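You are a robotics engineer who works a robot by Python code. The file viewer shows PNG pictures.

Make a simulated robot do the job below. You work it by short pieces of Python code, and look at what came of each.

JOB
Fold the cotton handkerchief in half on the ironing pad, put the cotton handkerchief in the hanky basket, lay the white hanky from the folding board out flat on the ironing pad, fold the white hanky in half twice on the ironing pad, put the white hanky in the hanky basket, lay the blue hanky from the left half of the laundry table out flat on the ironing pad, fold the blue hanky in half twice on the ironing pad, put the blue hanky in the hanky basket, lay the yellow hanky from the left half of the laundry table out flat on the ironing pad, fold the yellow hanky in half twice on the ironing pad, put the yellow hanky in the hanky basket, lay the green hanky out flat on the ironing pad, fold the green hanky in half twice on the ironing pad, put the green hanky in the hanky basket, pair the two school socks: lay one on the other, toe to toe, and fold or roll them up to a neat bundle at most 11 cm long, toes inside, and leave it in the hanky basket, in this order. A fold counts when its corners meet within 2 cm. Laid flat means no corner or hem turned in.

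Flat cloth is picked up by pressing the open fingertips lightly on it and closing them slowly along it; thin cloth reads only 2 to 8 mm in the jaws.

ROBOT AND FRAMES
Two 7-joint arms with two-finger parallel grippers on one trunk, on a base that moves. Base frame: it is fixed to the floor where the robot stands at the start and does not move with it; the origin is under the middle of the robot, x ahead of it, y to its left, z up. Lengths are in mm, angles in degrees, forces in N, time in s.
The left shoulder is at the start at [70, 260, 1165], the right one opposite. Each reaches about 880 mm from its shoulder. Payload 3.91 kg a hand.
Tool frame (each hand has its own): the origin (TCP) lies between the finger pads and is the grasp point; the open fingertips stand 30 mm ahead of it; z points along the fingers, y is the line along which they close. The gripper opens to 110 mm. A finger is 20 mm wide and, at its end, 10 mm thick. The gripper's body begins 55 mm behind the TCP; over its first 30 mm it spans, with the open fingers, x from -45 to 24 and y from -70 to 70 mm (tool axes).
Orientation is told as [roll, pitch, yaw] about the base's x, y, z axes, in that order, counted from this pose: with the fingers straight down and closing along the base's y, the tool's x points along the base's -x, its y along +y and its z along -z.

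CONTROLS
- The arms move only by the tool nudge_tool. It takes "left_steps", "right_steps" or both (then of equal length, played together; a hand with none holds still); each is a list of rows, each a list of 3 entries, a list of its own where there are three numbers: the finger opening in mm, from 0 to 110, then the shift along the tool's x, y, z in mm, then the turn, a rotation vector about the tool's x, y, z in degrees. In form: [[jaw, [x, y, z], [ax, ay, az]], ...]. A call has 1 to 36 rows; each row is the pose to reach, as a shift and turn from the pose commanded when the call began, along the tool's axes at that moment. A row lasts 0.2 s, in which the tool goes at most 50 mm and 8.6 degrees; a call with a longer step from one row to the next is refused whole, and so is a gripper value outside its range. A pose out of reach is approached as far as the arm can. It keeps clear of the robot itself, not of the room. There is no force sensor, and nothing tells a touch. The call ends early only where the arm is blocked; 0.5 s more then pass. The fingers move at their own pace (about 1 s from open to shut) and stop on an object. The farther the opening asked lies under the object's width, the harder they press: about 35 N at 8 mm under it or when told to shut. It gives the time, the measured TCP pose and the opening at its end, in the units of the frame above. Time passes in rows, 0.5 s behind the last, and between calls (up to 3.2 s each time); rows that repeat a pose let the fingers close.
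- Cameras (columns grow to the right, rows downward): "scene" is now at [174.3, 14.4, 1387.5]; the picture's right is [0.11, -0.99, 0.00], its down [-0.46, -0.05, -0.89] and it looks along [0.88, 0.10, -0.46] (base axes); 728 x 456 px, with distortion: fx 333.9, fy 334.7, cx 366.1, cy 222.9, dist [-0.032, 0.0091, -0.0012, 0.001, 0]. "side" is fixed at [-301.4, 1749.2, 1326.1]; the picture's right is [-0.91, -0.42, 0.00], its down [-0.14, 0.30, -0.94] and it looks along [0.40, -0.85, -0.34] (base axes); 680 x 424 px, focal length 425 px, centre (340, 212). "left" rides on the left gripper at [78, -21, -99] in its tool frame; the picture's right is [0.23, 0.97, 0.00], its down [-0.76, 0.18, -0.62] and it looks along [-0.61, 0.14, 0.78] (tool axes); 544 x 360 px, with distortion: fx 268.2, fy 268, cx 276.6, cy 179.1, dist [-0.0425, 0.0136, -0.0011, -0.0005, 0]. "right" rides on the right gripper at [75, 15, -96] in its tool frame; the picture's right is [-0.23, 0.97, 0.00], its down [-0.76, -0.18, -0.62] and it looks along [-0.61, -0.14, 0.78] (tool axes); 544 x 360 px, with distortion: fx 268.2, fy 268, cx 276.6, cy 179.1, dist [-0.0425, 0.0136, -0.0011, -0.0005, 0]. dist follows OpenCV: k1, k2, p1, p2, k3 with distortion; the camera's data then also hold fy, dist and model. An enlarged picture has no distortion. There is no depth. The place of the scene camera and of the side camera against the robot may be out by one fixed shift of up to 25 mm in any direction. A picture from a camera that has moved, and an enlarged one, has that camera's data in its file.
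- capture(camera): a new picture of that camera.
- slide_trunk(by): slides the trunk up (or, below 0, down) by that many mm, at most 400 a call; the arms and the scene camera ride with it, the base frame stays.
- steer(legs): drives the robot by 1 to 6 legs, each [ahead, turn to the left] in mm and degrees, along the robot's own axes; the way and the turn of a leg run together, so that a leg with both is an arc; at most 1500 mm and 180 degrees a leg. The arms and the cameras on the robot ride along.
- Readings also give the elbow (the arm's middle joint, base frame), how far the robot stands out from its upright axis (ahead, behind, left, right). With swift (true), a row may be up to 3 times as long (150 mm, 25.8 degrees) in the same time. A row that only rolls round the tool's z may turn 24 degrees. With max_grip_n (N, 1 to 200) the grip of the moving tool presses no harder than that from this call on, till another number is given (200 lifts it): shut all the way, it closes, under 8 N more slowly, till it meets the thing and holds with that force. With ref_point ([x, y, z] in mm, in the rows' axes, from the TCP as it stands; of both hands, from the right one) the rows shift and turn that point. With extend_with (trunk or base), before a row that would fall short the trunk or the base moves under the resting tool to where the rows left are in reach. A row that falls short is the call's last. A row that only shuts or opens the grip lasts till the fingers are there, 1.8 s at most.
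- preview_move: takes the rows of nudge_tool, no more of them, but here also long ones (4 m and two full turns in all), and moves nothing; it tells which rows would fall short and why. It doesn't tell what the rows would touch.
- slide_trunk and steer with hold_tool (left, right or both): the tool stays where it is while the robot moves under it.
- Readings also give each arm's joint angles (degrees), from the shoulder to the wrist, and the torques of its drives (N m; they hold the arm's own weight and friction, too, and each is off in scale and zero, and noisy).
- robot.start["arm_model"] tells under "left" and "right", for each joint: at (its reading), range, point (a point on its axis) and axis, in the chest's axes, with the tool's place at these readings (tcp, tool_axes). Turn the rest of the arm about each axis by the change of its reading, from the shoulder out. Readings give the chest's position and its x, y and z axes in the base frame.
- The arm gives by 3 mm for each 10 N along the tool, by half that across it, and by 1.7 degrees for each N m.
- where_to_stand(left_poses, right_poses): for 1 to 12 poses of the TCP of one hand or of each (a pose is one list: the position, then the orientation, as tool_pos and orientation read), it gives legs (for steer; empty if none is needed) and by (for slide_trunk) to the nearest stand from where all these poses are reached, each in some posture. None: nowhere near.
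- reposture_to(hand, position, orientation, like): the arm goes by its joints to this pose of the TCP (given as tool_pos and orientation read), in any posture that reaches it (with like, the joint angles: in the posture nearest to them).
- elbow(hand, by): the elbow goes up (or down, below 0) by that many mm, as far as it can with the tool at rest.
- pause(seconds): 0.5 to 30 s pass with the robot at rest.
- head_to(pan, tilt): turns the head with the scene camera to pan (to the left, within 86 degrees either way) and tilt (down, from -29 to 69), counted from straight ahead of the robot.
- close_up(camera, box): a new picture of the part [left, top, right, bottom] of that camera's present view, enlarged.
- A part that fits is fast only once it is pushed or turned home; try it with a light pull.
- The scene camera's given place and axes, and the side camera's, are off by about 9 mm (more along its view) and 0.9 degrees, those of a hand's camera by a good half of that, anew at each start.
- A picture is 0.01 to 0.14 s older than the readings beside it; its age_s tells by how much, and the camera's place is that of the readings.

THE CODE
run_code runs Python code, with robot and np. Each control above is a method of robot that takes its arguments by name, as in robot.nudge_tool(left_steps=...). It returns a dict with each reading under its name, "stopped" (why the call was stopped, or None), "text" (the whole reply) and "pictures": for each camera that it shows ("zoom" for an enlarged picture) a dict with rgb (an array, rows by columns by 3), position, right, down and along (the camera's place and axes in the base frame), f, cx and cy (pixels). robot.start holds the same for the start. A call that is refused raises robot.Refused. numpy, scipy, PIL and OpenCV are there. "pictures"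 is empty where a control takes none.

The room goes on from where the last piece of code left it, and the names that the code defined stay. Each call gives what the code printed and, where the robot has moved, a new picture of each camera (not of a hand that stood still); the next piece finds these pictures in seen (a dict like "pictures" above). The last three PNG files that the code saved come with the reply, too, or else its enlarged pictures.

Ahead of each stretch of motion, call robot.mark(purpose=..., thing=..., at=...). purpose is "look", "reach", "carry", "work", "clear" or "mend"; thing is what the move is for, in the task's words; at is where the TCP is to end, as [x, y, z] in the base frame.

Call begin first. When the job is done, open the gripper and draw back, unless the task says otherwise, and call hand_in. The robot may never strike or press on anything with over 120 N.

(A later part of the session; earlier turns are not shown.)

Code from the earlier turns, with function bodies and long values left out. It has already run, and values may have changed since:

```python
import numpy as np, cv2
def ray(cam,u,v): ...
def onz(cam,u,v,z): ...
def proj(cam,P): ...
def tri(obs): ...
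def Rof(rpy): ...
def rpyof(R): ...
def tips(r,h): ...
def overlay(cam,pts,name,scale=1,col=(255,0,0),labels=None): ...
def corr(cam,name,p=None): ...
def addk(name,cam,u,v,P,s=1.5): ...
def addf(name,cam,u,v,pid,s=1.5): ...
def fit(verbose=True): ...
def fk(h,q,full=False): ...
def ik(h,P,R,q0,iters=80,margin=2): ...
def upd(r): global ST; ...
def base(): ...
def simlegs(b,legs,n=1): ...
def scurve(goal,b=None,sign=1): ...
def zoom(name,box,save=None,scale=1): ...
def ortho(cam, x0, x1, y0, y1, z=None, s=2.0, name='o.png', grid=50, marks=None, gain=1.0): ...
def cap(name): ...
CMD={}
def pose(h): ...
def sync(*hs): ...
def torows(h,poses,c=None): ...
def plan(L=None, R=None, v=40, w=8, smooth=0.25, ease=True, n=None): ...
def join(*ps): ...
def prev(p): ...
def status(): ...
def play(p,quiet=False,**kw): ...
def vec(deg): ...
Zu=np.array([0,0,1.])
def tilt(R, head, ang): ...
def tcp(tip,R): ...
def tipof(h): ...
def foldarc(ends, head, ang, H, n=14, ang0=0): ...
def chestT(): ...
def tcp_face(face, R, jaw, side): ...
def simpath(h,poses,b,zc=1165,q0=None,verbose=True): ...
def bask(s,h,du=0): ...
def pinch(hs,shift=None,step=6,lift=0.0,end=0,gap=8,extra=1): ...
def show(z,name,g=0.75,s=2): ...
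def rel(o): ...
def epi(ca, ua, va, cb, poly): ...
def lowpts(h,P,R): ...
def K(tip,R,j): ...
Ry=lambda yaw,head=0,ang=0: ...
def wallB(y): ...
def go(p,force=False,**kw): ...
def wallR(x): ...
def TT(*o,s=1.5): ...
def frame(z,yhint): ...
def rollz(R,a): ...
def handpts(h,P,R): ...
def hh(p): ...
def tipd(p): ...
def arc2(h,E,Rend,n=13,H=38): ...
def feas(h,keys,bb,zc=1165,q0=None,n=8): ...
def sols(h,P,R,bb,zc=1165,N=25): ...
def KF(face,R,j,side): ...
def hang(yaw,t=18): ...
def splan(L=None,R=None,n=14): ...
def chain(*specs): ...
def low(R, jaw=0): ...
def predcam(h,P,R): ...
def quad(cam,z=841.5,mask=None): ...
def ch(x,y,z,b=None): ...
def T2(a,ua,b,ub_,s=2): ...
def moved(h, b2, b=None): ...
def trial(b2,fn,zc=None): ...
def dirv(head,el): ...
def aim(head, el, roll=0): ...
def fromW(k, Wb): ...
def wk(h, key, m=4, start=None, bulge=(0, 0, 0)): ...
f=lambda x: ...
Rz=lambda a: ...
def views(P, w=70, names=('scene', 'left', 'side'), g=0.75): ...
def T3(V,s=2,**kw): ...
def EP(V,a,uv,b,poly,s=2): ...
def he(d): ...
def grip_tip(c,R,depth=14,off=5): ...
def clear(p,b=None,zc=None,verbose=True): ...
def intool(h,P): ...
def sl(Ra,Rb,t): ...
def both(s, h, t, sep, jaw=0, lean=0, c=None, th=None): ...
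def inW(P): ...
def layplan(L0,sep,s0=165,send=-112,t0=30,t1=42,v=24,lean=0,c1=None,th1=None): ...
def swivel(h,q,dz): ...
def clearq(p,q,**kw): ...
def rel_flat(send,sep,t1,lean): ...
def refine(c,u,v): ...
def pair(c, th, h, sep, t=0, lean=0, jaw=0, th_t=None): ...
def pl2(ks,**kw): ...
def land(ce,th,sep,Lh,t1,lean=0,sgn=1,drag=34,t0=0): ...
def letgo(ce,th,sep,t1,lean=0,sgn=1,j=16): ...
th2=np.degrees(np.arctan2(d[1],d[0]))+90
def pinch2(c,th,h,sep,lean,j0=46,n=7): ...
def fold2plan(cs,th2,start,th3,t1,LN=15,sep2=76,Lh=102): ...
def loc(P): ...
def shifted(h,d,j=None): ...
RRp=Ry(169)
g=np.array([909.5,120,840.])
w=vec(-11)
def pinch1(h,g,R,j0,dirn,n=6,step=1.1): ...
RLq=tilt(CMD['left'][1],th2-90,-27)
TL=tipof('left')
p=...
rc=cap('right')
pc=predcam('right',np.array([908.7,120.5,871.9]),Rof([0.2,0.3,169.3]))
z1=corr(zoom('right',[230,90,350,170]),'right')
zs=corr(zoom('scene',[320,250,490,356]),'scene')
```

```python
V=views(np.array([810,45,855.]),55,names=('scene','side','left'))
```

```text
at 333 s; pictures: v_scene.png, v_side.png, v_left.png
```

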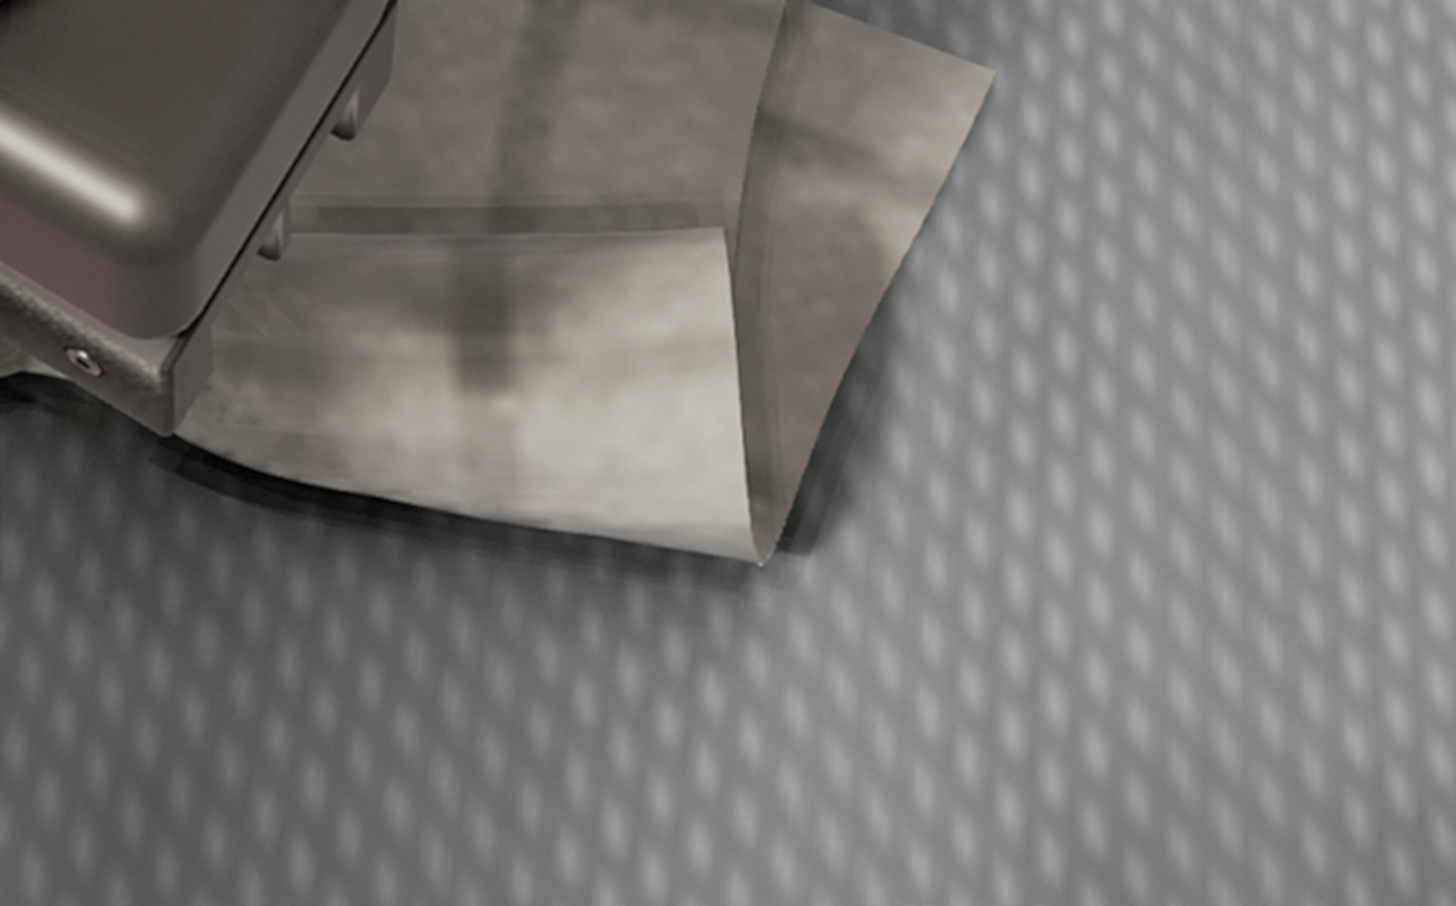

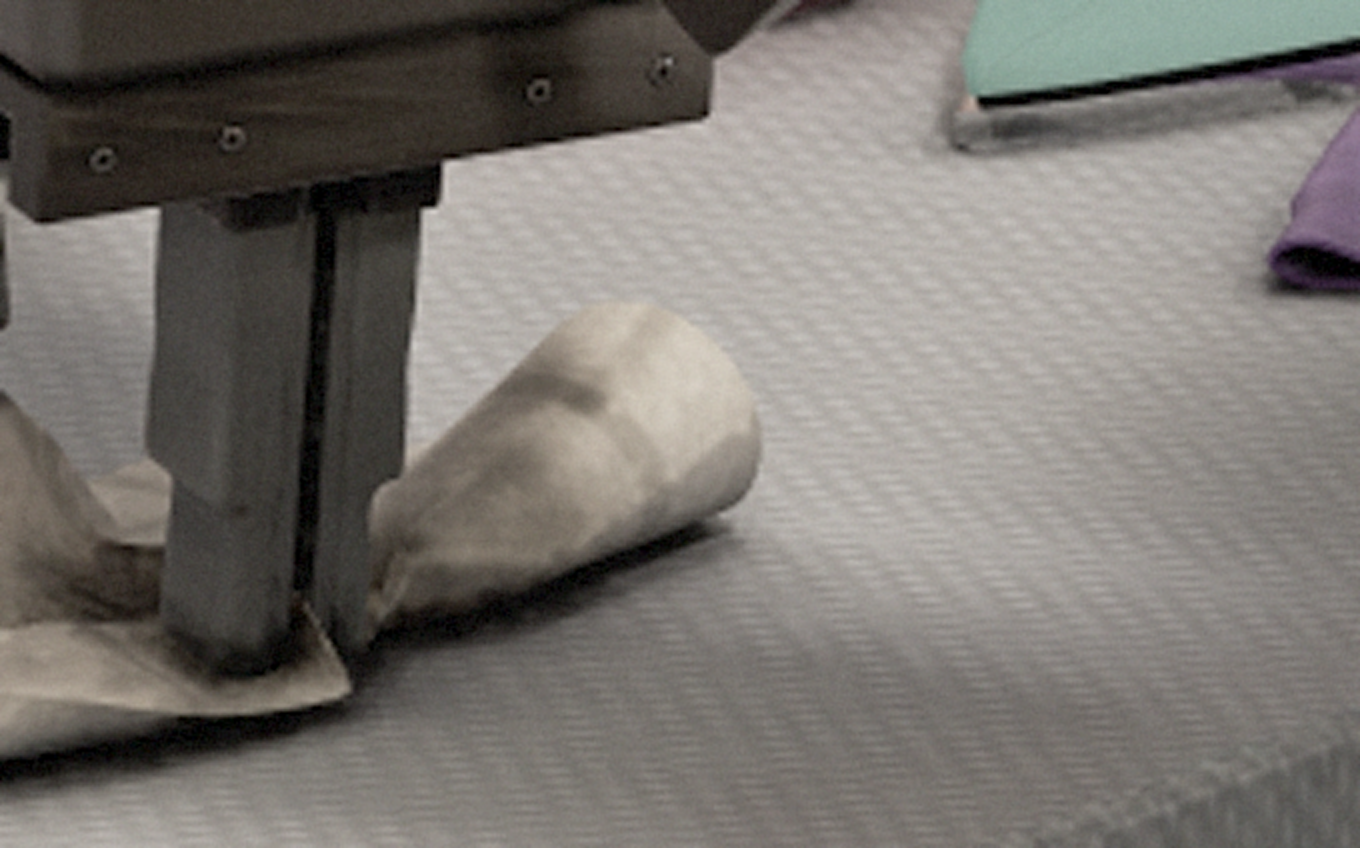

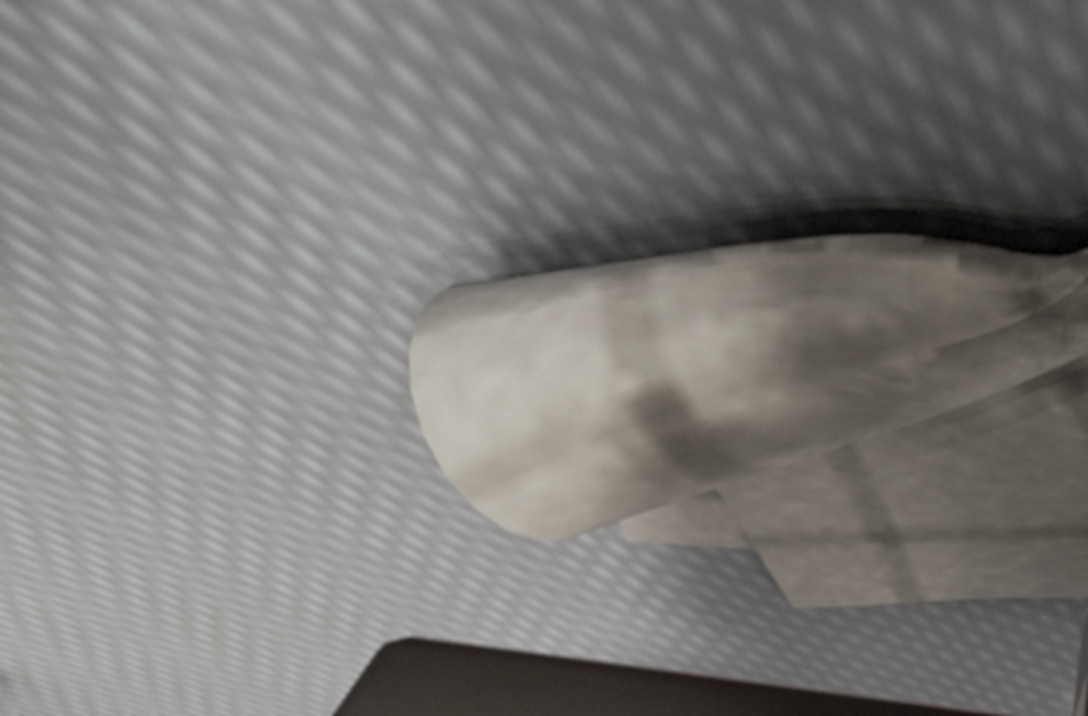

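```python
import inspect
names=['corr','cap','zoom','show','views','T3','T2','EP','he','onz','proj','tri','ortho','overlay','upd','base','sync','pose','tipof','ch','Rof','Ry','Rz','tilt','hang','rollz','aim','dirv','sl','vec','low','tcp','K','KF','grip_tip','shifted','wk','plan','splan','chain','pinch','pair','pl2','both','layplan','rel_flat','land','letgo','clear','clearq','hh','prev','go','play','status','bask']
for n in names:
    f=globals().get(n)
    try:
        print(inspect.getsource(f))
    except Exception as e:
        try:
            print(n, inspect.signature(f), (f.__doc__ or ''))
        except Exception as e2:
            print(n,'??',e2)
status()
```

```text
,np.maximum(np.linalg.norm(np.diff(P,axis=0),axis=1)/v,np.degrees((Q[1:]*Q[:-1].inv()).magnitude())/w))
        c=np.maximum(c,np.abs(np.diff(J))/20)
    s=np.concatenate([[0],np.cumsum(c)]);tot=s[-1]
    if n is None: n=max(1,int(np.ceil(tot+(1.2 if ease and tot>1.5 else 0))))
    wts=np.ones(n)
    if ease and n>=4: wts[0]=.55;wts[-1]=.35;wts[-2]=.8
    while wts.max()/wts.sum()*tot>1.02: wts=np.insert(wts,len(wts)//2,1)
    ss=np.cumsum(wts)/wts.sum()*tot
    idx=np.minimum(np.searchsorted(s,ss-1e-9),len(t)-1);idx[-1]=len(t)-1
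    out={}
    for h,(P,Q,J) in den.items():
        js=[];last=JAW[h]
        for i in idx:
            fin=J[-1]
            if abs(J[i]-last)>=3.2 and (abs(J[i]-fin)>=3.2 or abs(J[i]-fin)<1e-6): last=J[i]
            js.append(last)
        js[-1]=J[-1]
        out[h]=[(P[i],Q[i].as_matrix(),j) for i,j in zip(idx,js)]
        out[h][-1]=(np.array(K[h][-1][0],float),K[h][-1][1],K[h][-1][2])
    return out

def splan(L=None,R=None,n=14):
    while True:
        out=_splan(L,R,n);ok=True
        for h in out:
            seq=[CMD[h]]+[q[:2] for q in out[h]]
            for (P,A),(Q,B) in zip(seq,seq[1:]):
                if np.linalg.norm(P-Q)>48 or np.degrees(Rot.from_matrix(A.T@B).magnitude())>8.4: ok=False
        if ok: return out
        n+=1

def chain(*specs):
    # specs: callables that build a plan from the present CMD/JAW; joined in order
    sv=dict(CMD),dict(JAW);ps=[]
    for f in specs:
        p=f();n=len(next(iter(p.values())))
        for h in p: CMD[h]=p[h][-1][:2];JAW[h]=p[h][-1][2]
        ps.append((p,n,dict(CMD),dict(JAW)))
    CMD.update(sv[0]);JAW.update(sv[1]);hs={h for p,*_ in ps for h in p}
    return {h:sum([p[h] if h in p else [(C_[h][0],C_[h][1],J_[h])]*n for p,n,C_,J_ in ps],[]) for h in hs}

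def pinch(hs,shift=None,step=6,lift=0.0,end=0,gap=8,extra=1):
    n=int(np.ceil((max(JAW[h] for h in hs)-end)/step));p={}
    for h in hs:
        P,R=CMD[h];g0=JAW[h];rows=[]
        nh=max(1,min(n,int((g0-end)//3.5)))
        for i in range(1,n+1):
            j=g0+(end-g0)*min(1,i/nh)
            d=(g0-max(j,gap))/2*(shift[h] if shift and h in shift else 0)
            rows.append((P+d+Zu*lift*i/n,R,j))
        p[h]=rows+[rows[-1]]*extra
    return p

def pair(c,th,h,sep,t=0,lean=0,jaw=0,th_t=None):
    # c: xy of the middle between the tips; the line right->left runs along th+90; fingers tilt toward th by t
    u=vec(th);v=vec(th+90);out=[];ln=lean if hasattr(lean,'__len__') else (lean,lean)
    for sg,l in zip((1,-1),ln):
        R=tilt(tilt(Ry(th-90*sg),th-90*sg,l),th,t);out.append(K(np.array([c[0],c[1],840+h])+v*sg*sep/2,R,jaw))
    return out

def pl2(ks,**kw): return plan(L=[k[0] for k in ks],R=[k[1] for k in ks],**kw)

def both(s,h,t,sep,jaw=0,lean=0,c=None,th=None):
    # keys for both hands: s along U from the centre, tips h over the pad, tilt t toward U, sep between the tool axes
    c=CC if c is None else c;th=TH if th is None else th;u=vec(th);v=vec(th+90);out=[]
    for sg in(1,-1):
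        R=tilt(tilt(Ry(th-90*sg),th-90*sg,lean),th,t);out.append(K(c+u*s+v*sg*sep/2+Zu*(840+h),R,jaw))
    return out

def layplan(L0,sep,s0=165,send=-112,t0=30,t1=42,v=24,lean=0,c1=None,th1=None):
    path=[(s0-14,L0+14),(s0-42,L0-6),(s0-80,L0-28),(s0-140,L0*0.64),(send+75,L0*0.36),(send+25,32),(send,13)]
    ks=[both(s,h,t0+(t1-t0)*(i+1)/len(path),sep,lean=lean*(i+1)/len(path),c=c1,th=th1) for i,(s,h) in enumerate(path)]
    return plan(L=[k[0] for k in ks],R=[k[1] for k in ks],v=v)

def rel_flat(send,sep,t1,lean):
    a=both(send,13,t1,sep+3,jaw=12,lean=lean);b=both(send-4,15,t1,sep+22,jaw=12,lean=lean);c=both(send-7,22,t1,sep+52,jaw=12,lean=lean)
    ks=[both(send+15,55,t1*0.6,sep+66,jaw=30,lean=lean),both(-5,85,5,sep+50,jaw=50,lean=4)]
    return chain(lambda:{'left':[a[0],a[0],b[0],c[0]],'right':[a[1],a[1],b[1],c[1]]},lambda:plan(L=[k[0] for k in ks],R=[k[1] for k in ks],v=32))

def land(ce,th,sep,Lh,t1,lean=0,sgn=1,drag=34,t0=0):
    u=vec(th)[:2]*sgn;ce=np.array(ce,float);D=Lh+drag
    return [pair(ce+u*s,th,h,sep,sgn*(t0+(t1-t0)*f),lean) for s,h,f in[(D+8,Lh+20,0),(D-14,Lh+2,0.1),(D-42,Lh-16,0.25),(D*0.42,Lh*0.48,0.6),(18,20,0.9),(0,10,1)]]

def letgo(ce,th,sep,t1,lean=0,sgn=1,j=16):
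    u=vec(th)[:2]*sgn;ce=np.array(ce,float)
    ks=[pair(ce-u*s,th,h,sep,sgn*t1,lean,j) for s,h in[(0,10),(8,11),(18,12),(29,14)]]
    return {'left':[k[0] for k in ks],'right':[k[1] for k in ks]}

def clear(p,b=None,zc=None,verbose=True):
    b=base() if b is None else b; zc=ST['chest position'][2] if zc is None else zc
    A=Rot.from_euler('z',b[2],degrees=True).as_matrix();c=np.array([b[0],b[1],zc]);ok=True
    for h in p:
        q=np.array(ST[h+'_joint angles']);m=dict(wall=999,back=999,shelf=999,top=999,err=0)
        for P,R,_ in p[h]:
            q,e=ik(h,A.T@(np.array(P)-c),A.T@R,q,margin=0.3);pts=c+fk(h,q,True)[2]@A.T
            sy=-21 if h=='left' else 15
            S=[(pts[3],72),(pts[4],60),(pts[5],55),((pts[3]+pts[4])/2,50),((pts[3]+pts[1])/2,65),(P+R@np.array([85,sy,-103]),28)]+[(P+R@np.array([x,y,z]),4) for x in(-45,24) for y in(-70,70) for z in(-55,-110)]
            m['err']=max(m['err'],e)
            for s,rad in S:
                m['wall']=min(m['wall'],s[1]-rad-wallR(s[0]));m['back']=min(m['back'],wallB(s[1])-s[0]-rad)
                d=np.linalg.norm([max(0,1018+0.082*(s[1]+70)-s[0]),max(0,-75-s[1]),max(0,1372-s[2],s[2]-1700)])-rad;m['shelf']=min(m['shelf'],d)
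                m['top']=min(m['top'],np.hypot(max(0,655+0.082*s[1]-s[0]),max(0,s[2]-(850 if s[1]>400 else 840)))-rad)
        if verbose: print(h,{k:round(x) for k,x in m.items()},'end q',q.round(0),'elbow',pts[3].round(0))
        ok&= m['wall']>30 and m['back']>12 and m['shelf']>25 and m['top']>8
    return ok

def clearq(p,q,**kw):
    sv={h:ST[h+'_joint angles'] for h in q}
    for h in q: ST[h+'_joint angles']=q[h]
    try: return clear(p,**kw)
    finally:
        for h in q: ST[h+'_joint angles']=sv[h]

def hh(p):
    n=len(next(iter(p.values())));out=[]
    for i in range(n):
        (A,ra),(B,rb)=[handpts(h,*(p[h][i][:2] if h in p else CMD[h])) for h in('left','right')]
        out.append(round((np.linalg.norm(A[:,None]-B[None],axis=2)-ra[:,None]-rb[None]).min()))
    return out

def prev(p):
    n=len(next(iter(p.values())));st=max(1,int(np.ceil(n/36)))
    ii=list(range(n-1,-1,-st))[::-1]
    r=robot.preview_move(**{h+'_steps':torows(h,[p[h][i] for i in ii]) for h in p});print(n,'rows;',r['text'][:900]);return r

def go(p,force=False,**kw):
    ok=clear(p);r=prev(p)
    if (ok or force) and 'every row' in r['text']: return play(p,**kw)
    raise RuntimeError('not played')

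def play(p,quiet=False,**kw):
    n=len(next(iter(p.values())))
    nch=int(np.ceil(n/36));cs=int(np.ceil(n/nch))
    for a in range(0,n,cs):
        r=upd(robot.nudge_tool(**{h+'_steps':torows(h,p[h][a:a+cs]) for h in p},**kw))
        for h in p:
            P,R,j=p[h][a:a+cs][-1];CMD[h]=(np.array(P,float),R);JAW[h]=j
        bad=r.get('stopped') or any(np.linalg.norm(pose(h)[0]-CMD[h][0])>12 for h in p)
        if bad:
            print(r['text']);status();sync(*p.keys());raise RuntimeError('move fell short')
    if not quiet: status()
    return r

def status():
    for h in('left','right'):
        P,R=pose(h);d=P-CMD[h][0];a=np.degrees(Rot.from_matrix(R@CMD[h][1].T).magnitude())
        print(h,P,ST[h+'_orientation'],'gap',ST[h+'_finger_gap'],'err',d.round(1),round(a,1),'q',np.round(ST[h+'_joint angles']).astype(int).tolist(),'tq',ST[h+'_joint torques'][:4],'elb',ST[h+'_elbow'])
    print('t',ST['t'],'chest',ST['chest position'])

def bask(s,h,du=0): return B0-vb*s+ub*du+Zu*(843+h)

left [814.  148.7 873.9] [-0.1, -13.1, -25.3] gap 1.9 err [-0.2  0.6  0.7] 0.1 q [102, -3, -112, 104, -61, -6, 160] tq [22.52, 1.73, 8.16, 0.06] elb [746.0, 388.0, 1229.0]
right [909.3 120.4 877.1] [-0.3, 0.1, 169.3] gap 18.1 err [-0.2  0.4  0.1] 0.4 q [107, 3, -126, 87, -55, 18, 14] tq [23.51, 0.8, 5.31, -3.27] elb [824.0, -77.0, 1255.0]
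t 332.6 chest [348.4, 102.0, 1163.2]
at 333 s; pictures: none, as the robot has not moved
```

```python
names=['corr','cap','zoom','show','views','T3','T2','EP','he','onz','proj','tri','ortho','overlay']
names=['upd','base','sync','pose','tipof','ch','moved','trial','fromW','Rof','Ry','Rz','tilt','hang','rollz','aim','dirv','sl','vec','low','tcp','K','KF','grip_tip','shifted','wk','_splan','swivel','simlegs','scurve','predcam','intool','tips']
print(T3(V,scene=(724,228),side=(625,303),left=(555,542)))
Vall=views(np.array([860,120,850.]),w=170,names=('scene','side','left'))
```

```text
(array([823. ,  50.6, 876.8]), [2.0, 3.9, 3.2])
at 333 s; pictures: v_scene.png, v_side.png, v_left.png
```

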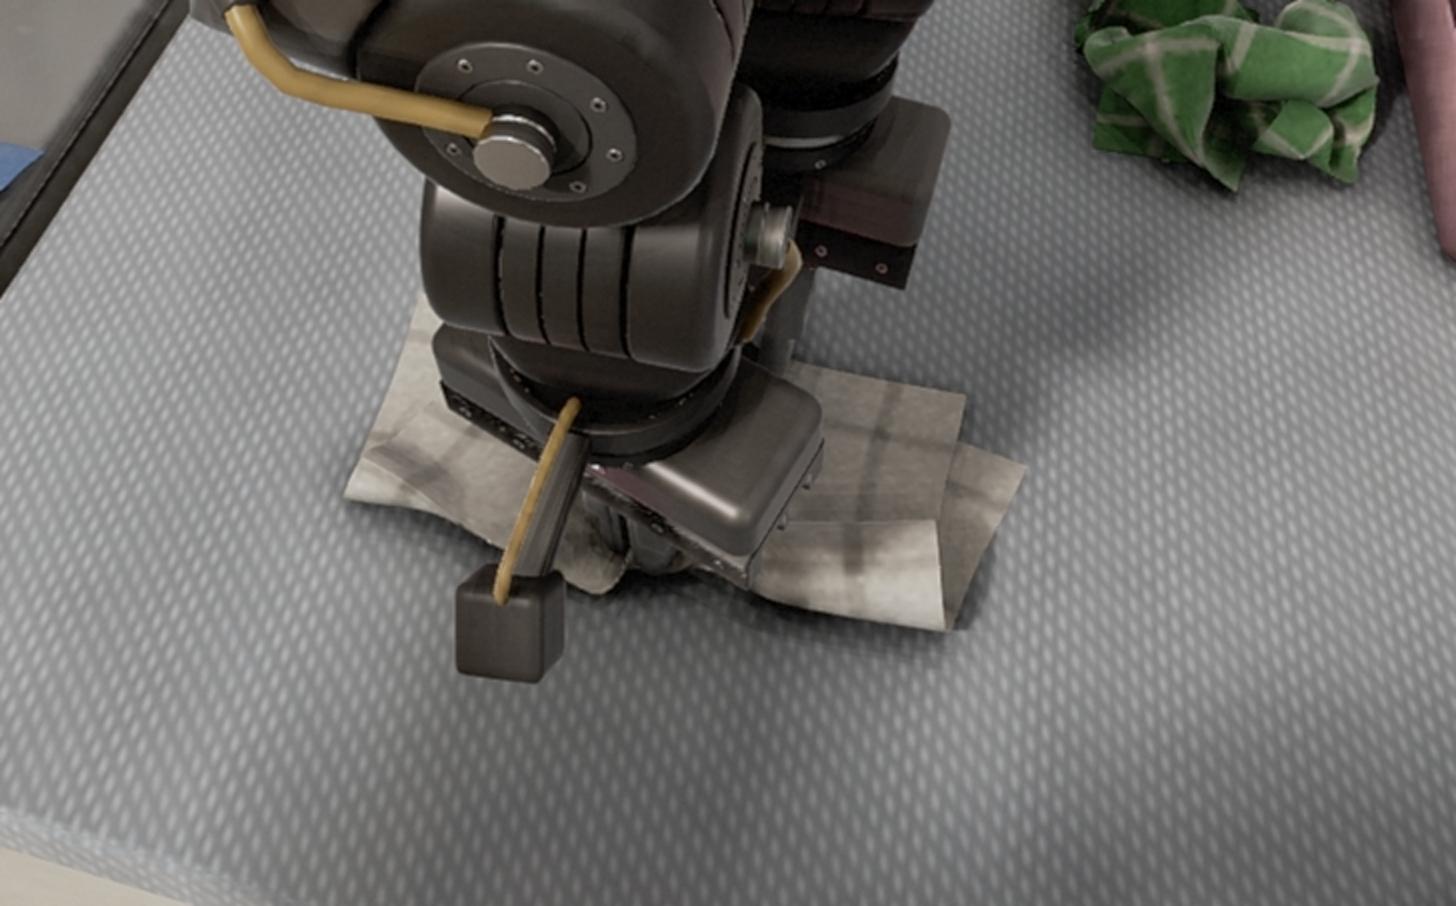

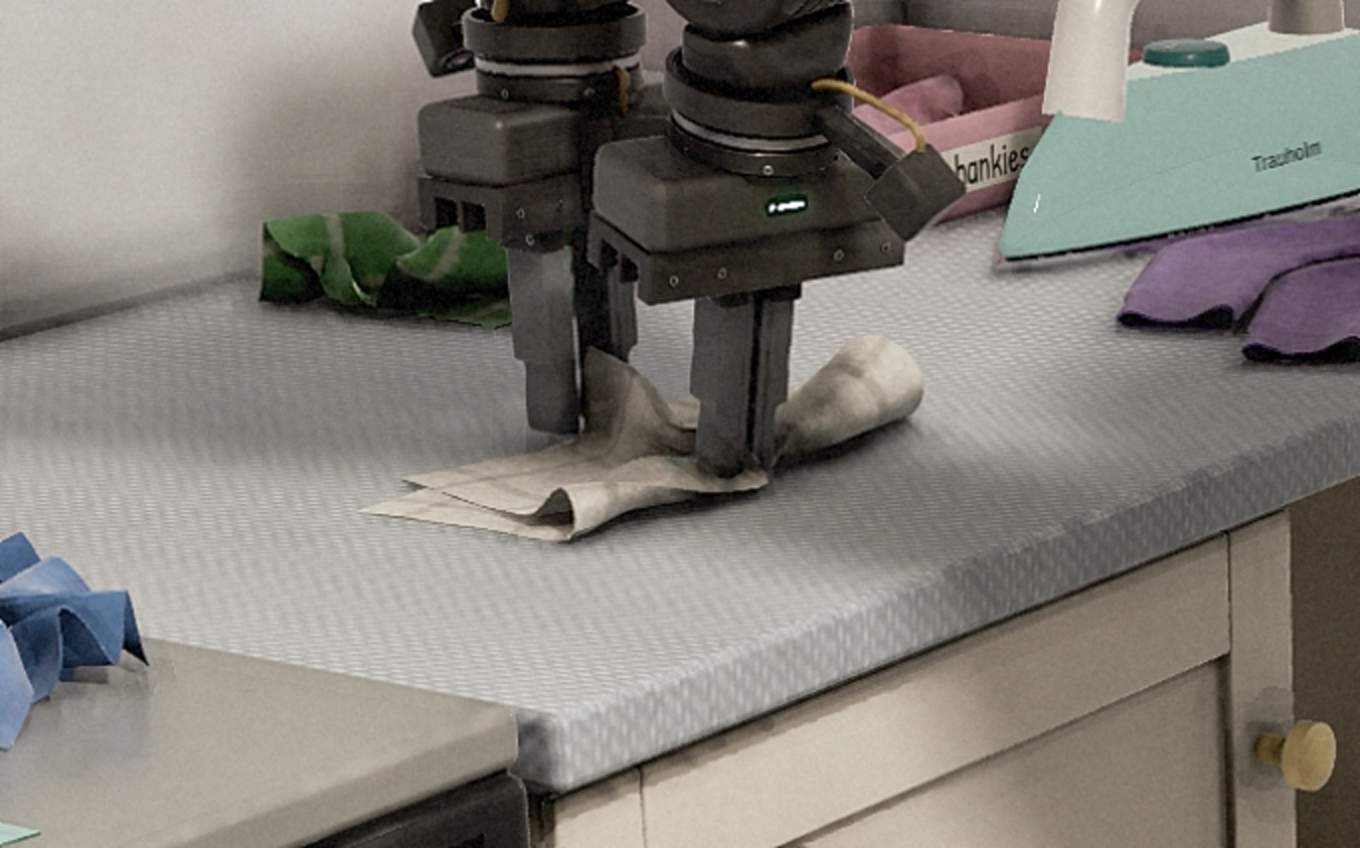

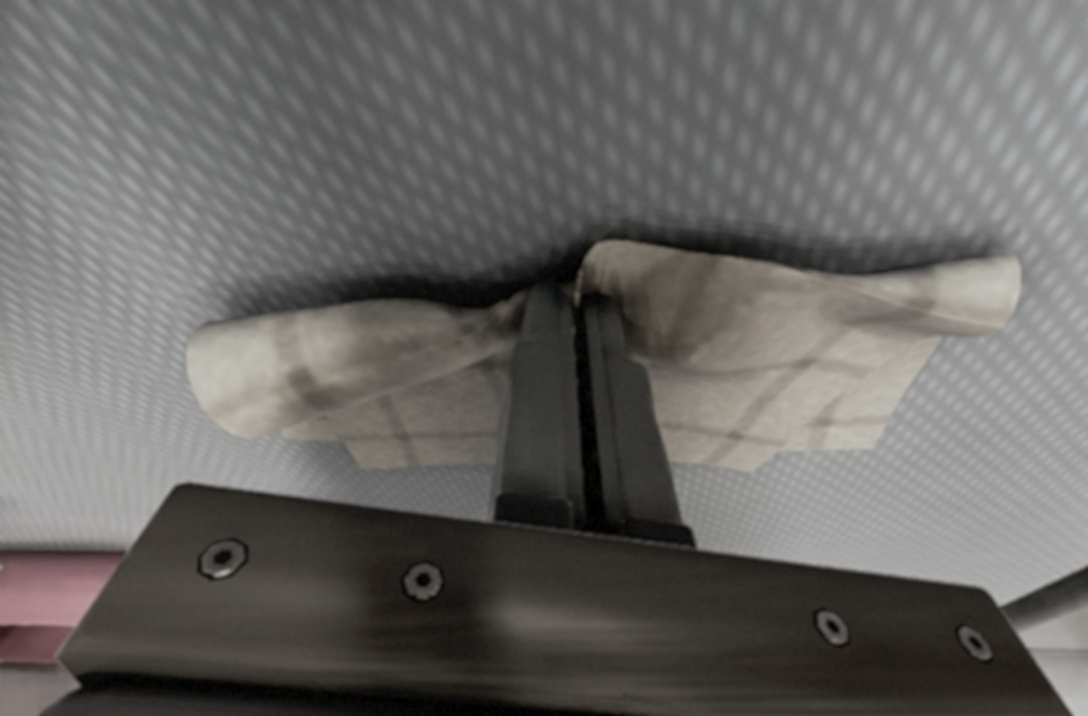

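```python
V=views(np.array([820,50,862.]),w=55,names=('scene','side','left'),g=0.9)
```

```text
at 333 s; pictures: v_scene.png, v_side.png, v_left.png
```

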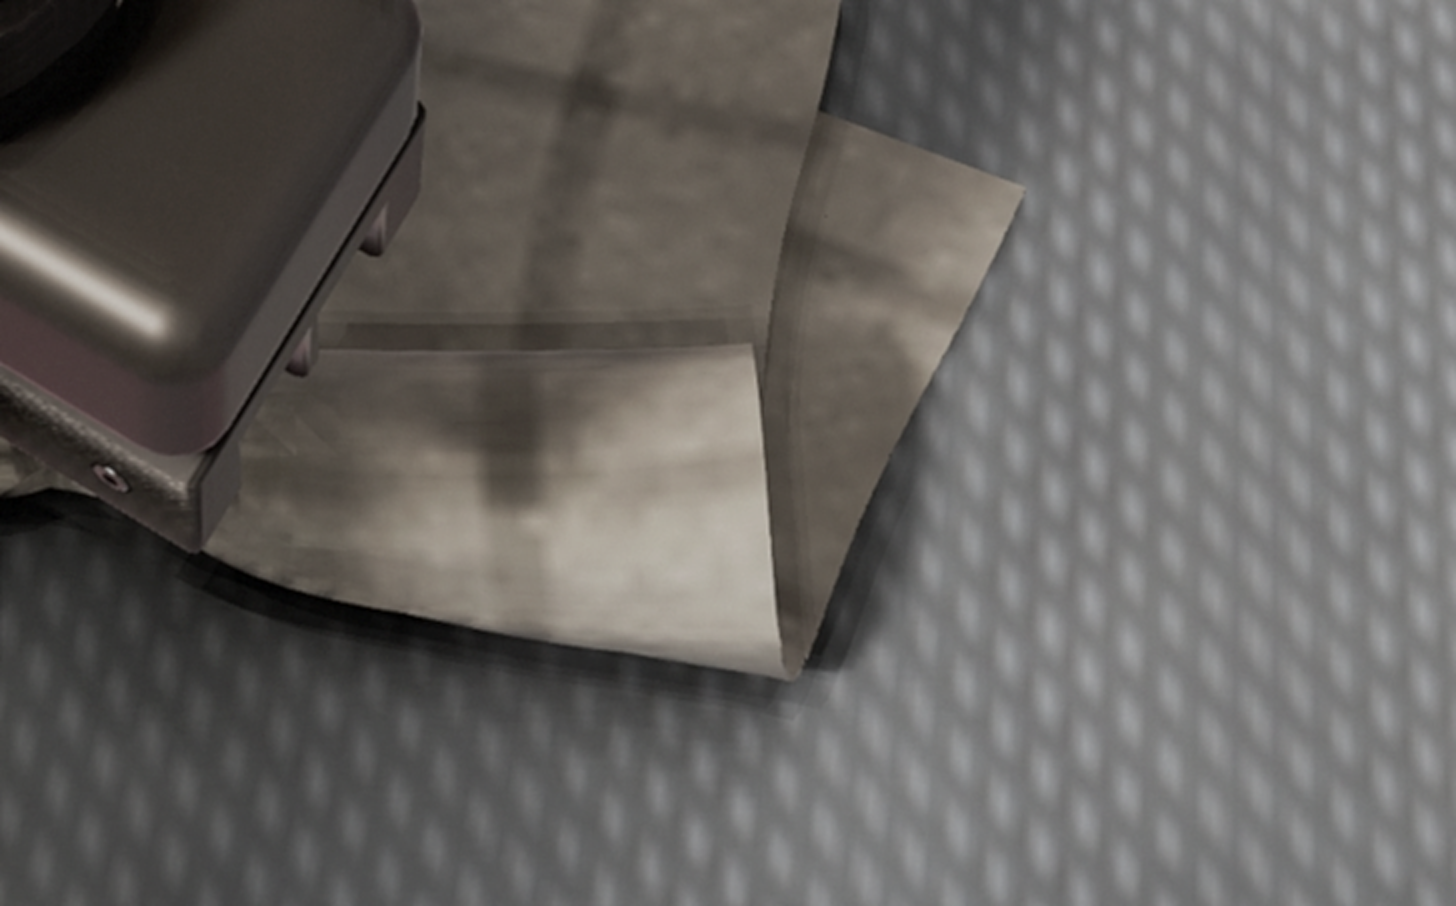

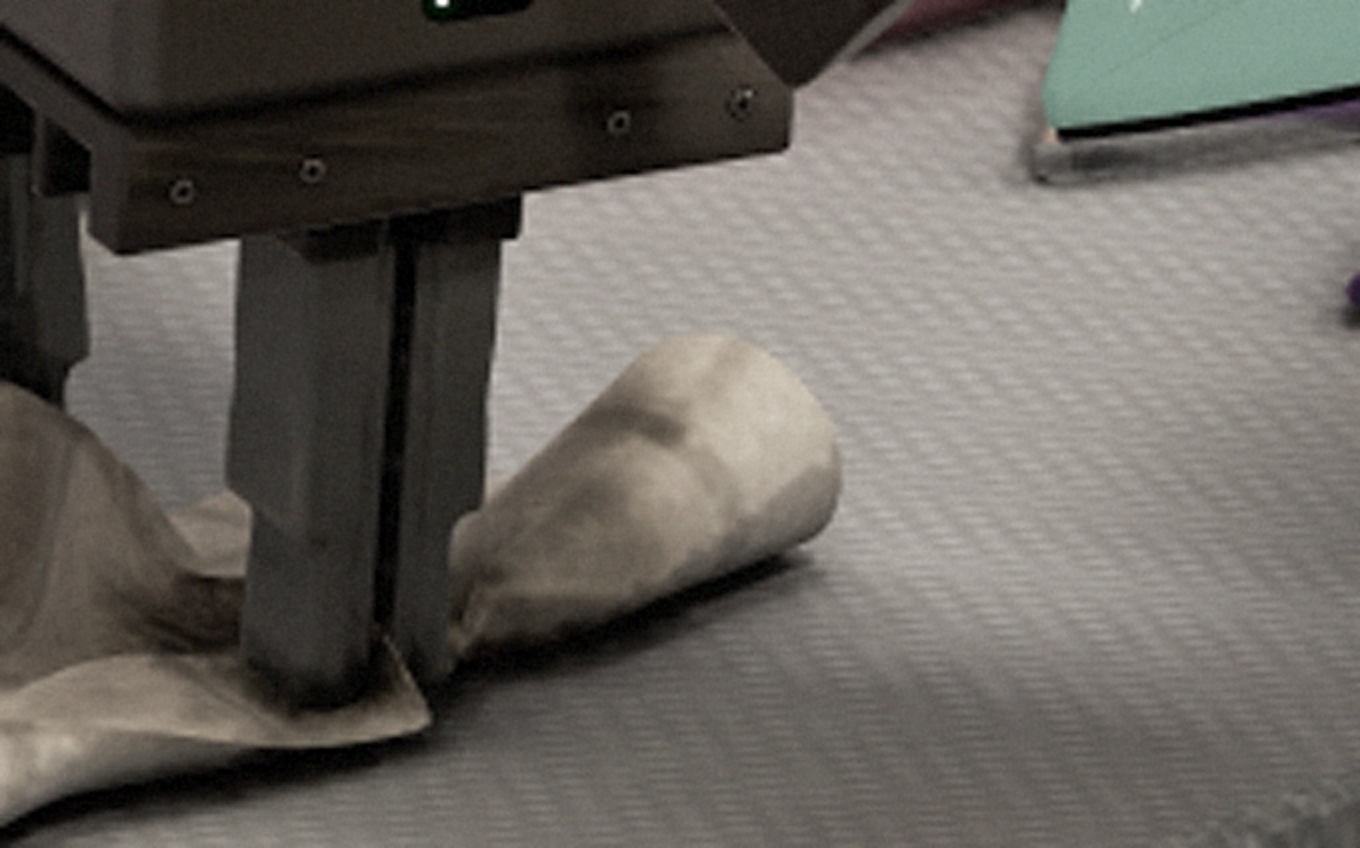

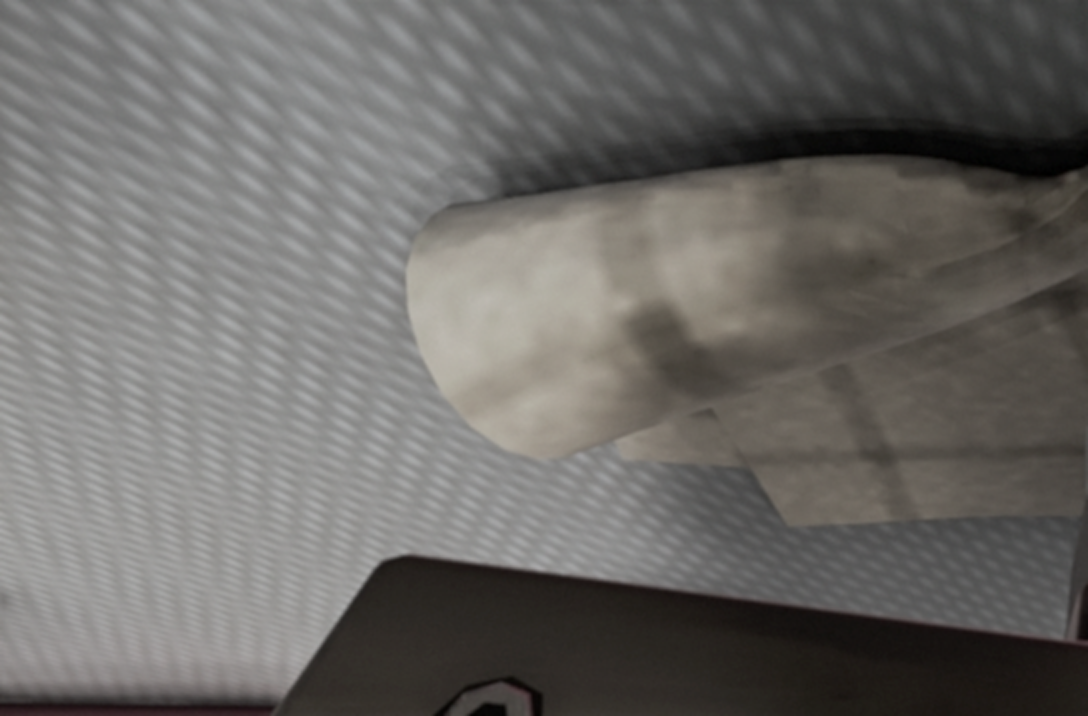

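```python
print('M',T3(V,scene=(765,458),side=(750,343),left=(458,412)))
print('cross',T3(V,scene=(513,478),side=(660,418),left=(665,345)))
print('thick end',T3(V,scene=(512,505),side=(680,432),left=(645,312)))
# outline of the roll's end
polyL=[(548,460),(510,447),(470,422),(440,385),(418,340),(408,290),(408,260),(420,230),(445,207)]
for uv in[(754,350),(760,410),(765,458),(769,510),(774,580),(779,640),(790,678)]:
    print(uv,EP(V,'scene',uv,'left',polyL))
polyS=[(690,335),(720,335),(750,343),(780,362),(810,395),(832,430),(841,470),(836,510),(820,535)]
for uv in[(760,410),(765,458),(769,510),(774,580),(779,640),(790,678)]:
    print(uv,EP(V,'scene',uv,'side',polyS))
```

```text
M (array([811.4,  49.2, 876.2]), [0.3, 0.6, 0.7])
cross (array([809.1,  76.6, 870. ]), [1.9, 1.4, 1.2])
thick end (array([806. ,  76.1, 868.1]), [1.0, 1.4, 0.9])
(754, 350) (array([826.8,  49.5, 873.7]), np.float64(0.1))
(760, 410) (array([818. ,  49.2, 875.1]), np.float64(0.7))
(765, 458) (array([812.3,  48.6, 874.5]), np.float64(0.7))
(769, 510) (array([807.1,  47.8, 872.4]), np.float64(0.3))
(774, 580) (array([801.9,  46.3, 866.9]), np.float64(0.2))
(779, 640) (array([798.9,  44.5, 860. ]), np.float64(0.2))
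(790, 678) (array([801.2,  41.1, 848.9]), np.float64(2.1))
(760, 410) (array([816.3,  49.7, 877.6]), np.float64(0.1))
(765, 458) (array([810.9,  49. , 876.6]), np.float64(0.2))
(769, 510) (array([806.3,  48.1, 873.7]), np.float64(0.2))
(774, 580) (array([801.6,  46.4, 867.4]), np.float64(0.1))
(779, 640) (array([799.7,  44.3, 858.7]), np.float64(0.3))
(790, 678) (array([800.7,  41.3, 849.7]), np.float64(5.2))
at 333 s; pictures: none, as the robot has not moved
```

```python
M=np.array([811.5,49,876.])
Rg=tilt(tilt(Ry(90),90,36),0,15)
f=Rg[:,2];print(he(f),Rg.round(2))
nrm=np.array([-np.sin(np.radians(16)),0,np.cos(np.radians(16))])
tipg=M-9.5*nrm+np.array([0,13,0]);print(tipg)
R0_=CMD['right'][1]
ks=[K((934,112,897),Ry(169),18),K((912,40,918),Ry(140,80,14),34),K(tipg-42*f+np.array([8,0,6]),sl(Rg,Ry(140,80,14),0.15),48),K(tipg-18*f,Rg,48),K(tipg,Rg,48)]
p=plan(R=ks,v=30);print(hh(p));clear(p);prev(p)
```

```text
(70, -51, 1) [[ 0.15 -0.97  0.21]
 [-0.81  0.    0.59]
 [-0.57 -0.26 -0.78]]
[814.11855488  62.         866.86801389]
[20, 39, 55, 66, 71, 75, 71, 64, 57, 48, 42, 40, 38, 31]
right {'wall': 117, 'back': 209, 'shelf': 145, 'top': 51, 'err': 0} end q [  94.   45. -113.  133.  -34.  -24.   78.] elbow [ 788. -336. 1172.]
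14 rows; every row is in reach
at 333 s; pictures: scene, side
```

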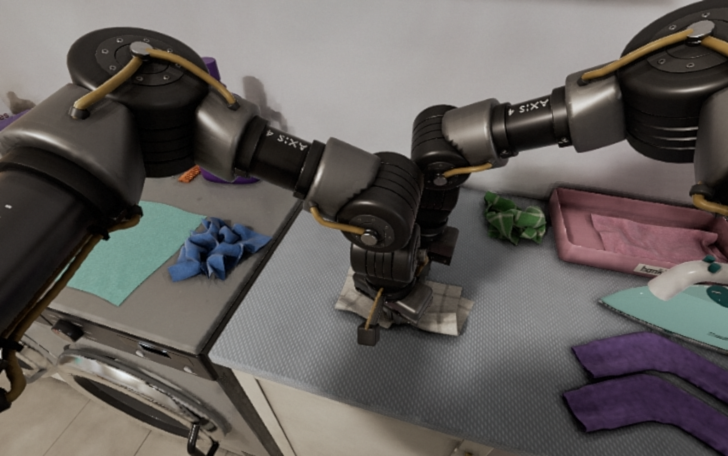

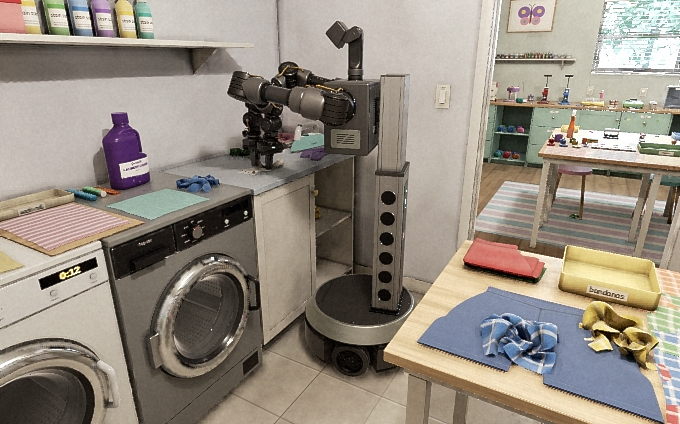

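```python
ks=[K((934,112,897),Ry(169),18),K((912,40,918),Ry(140,80,14),40),K(tipg-42*f+np.array([8,0,6]),sl(Rg,Ry(140,80,14),0.15),54),K(tipg-18*f,Rg,54),K(tipg,Rg,54)]
p=plan(R=ks,v=30)
robot.mark(purpose='mend',thing='white hanky: grip the end of its first crease for the second fold',at=tcp(tipg,Rg).tolist())
go(p)
V=views(np.array([820,50,862.]),w=60,names=('scene','right','left'),g=0.8)
```

```text
right {'wall': 117, 'back': 209, 'shelf': 145, 'top': 51, 'err': 0} end q [  94.   45. -113.  133.  -34.  -24.   78.] elbow [ 788. -336. 1172.]
14 rows; every row is in reach
left [813.9 148.8 873.5] [-0.1, -13.3, -25.3] gap 1.9 err [-0.3  0.7  0.3] 0.3 q [102, -3, -112, 104, -61, -6, 160] tq [21.52, 1.33, 6.05, -0.49] elb [747.0, 388.0, 1229.0]
right [807.7  45.3 890.5] [-18.2, -34.4, 100.8] gap 54.0 err [-0.1  0.9  0.2] 0.3 q [94, 45, -113, 132, -35, -24, 78] tq [17.82, -1.11, 6.62, 0.58] elb [788.0, -335.0, 1173.0]
t 335.8 chest [348.3, 102.2, 1163.4]
at 336 s; pictures: scene, right, side, v_scene.png, v_right.png, v_left.png
```

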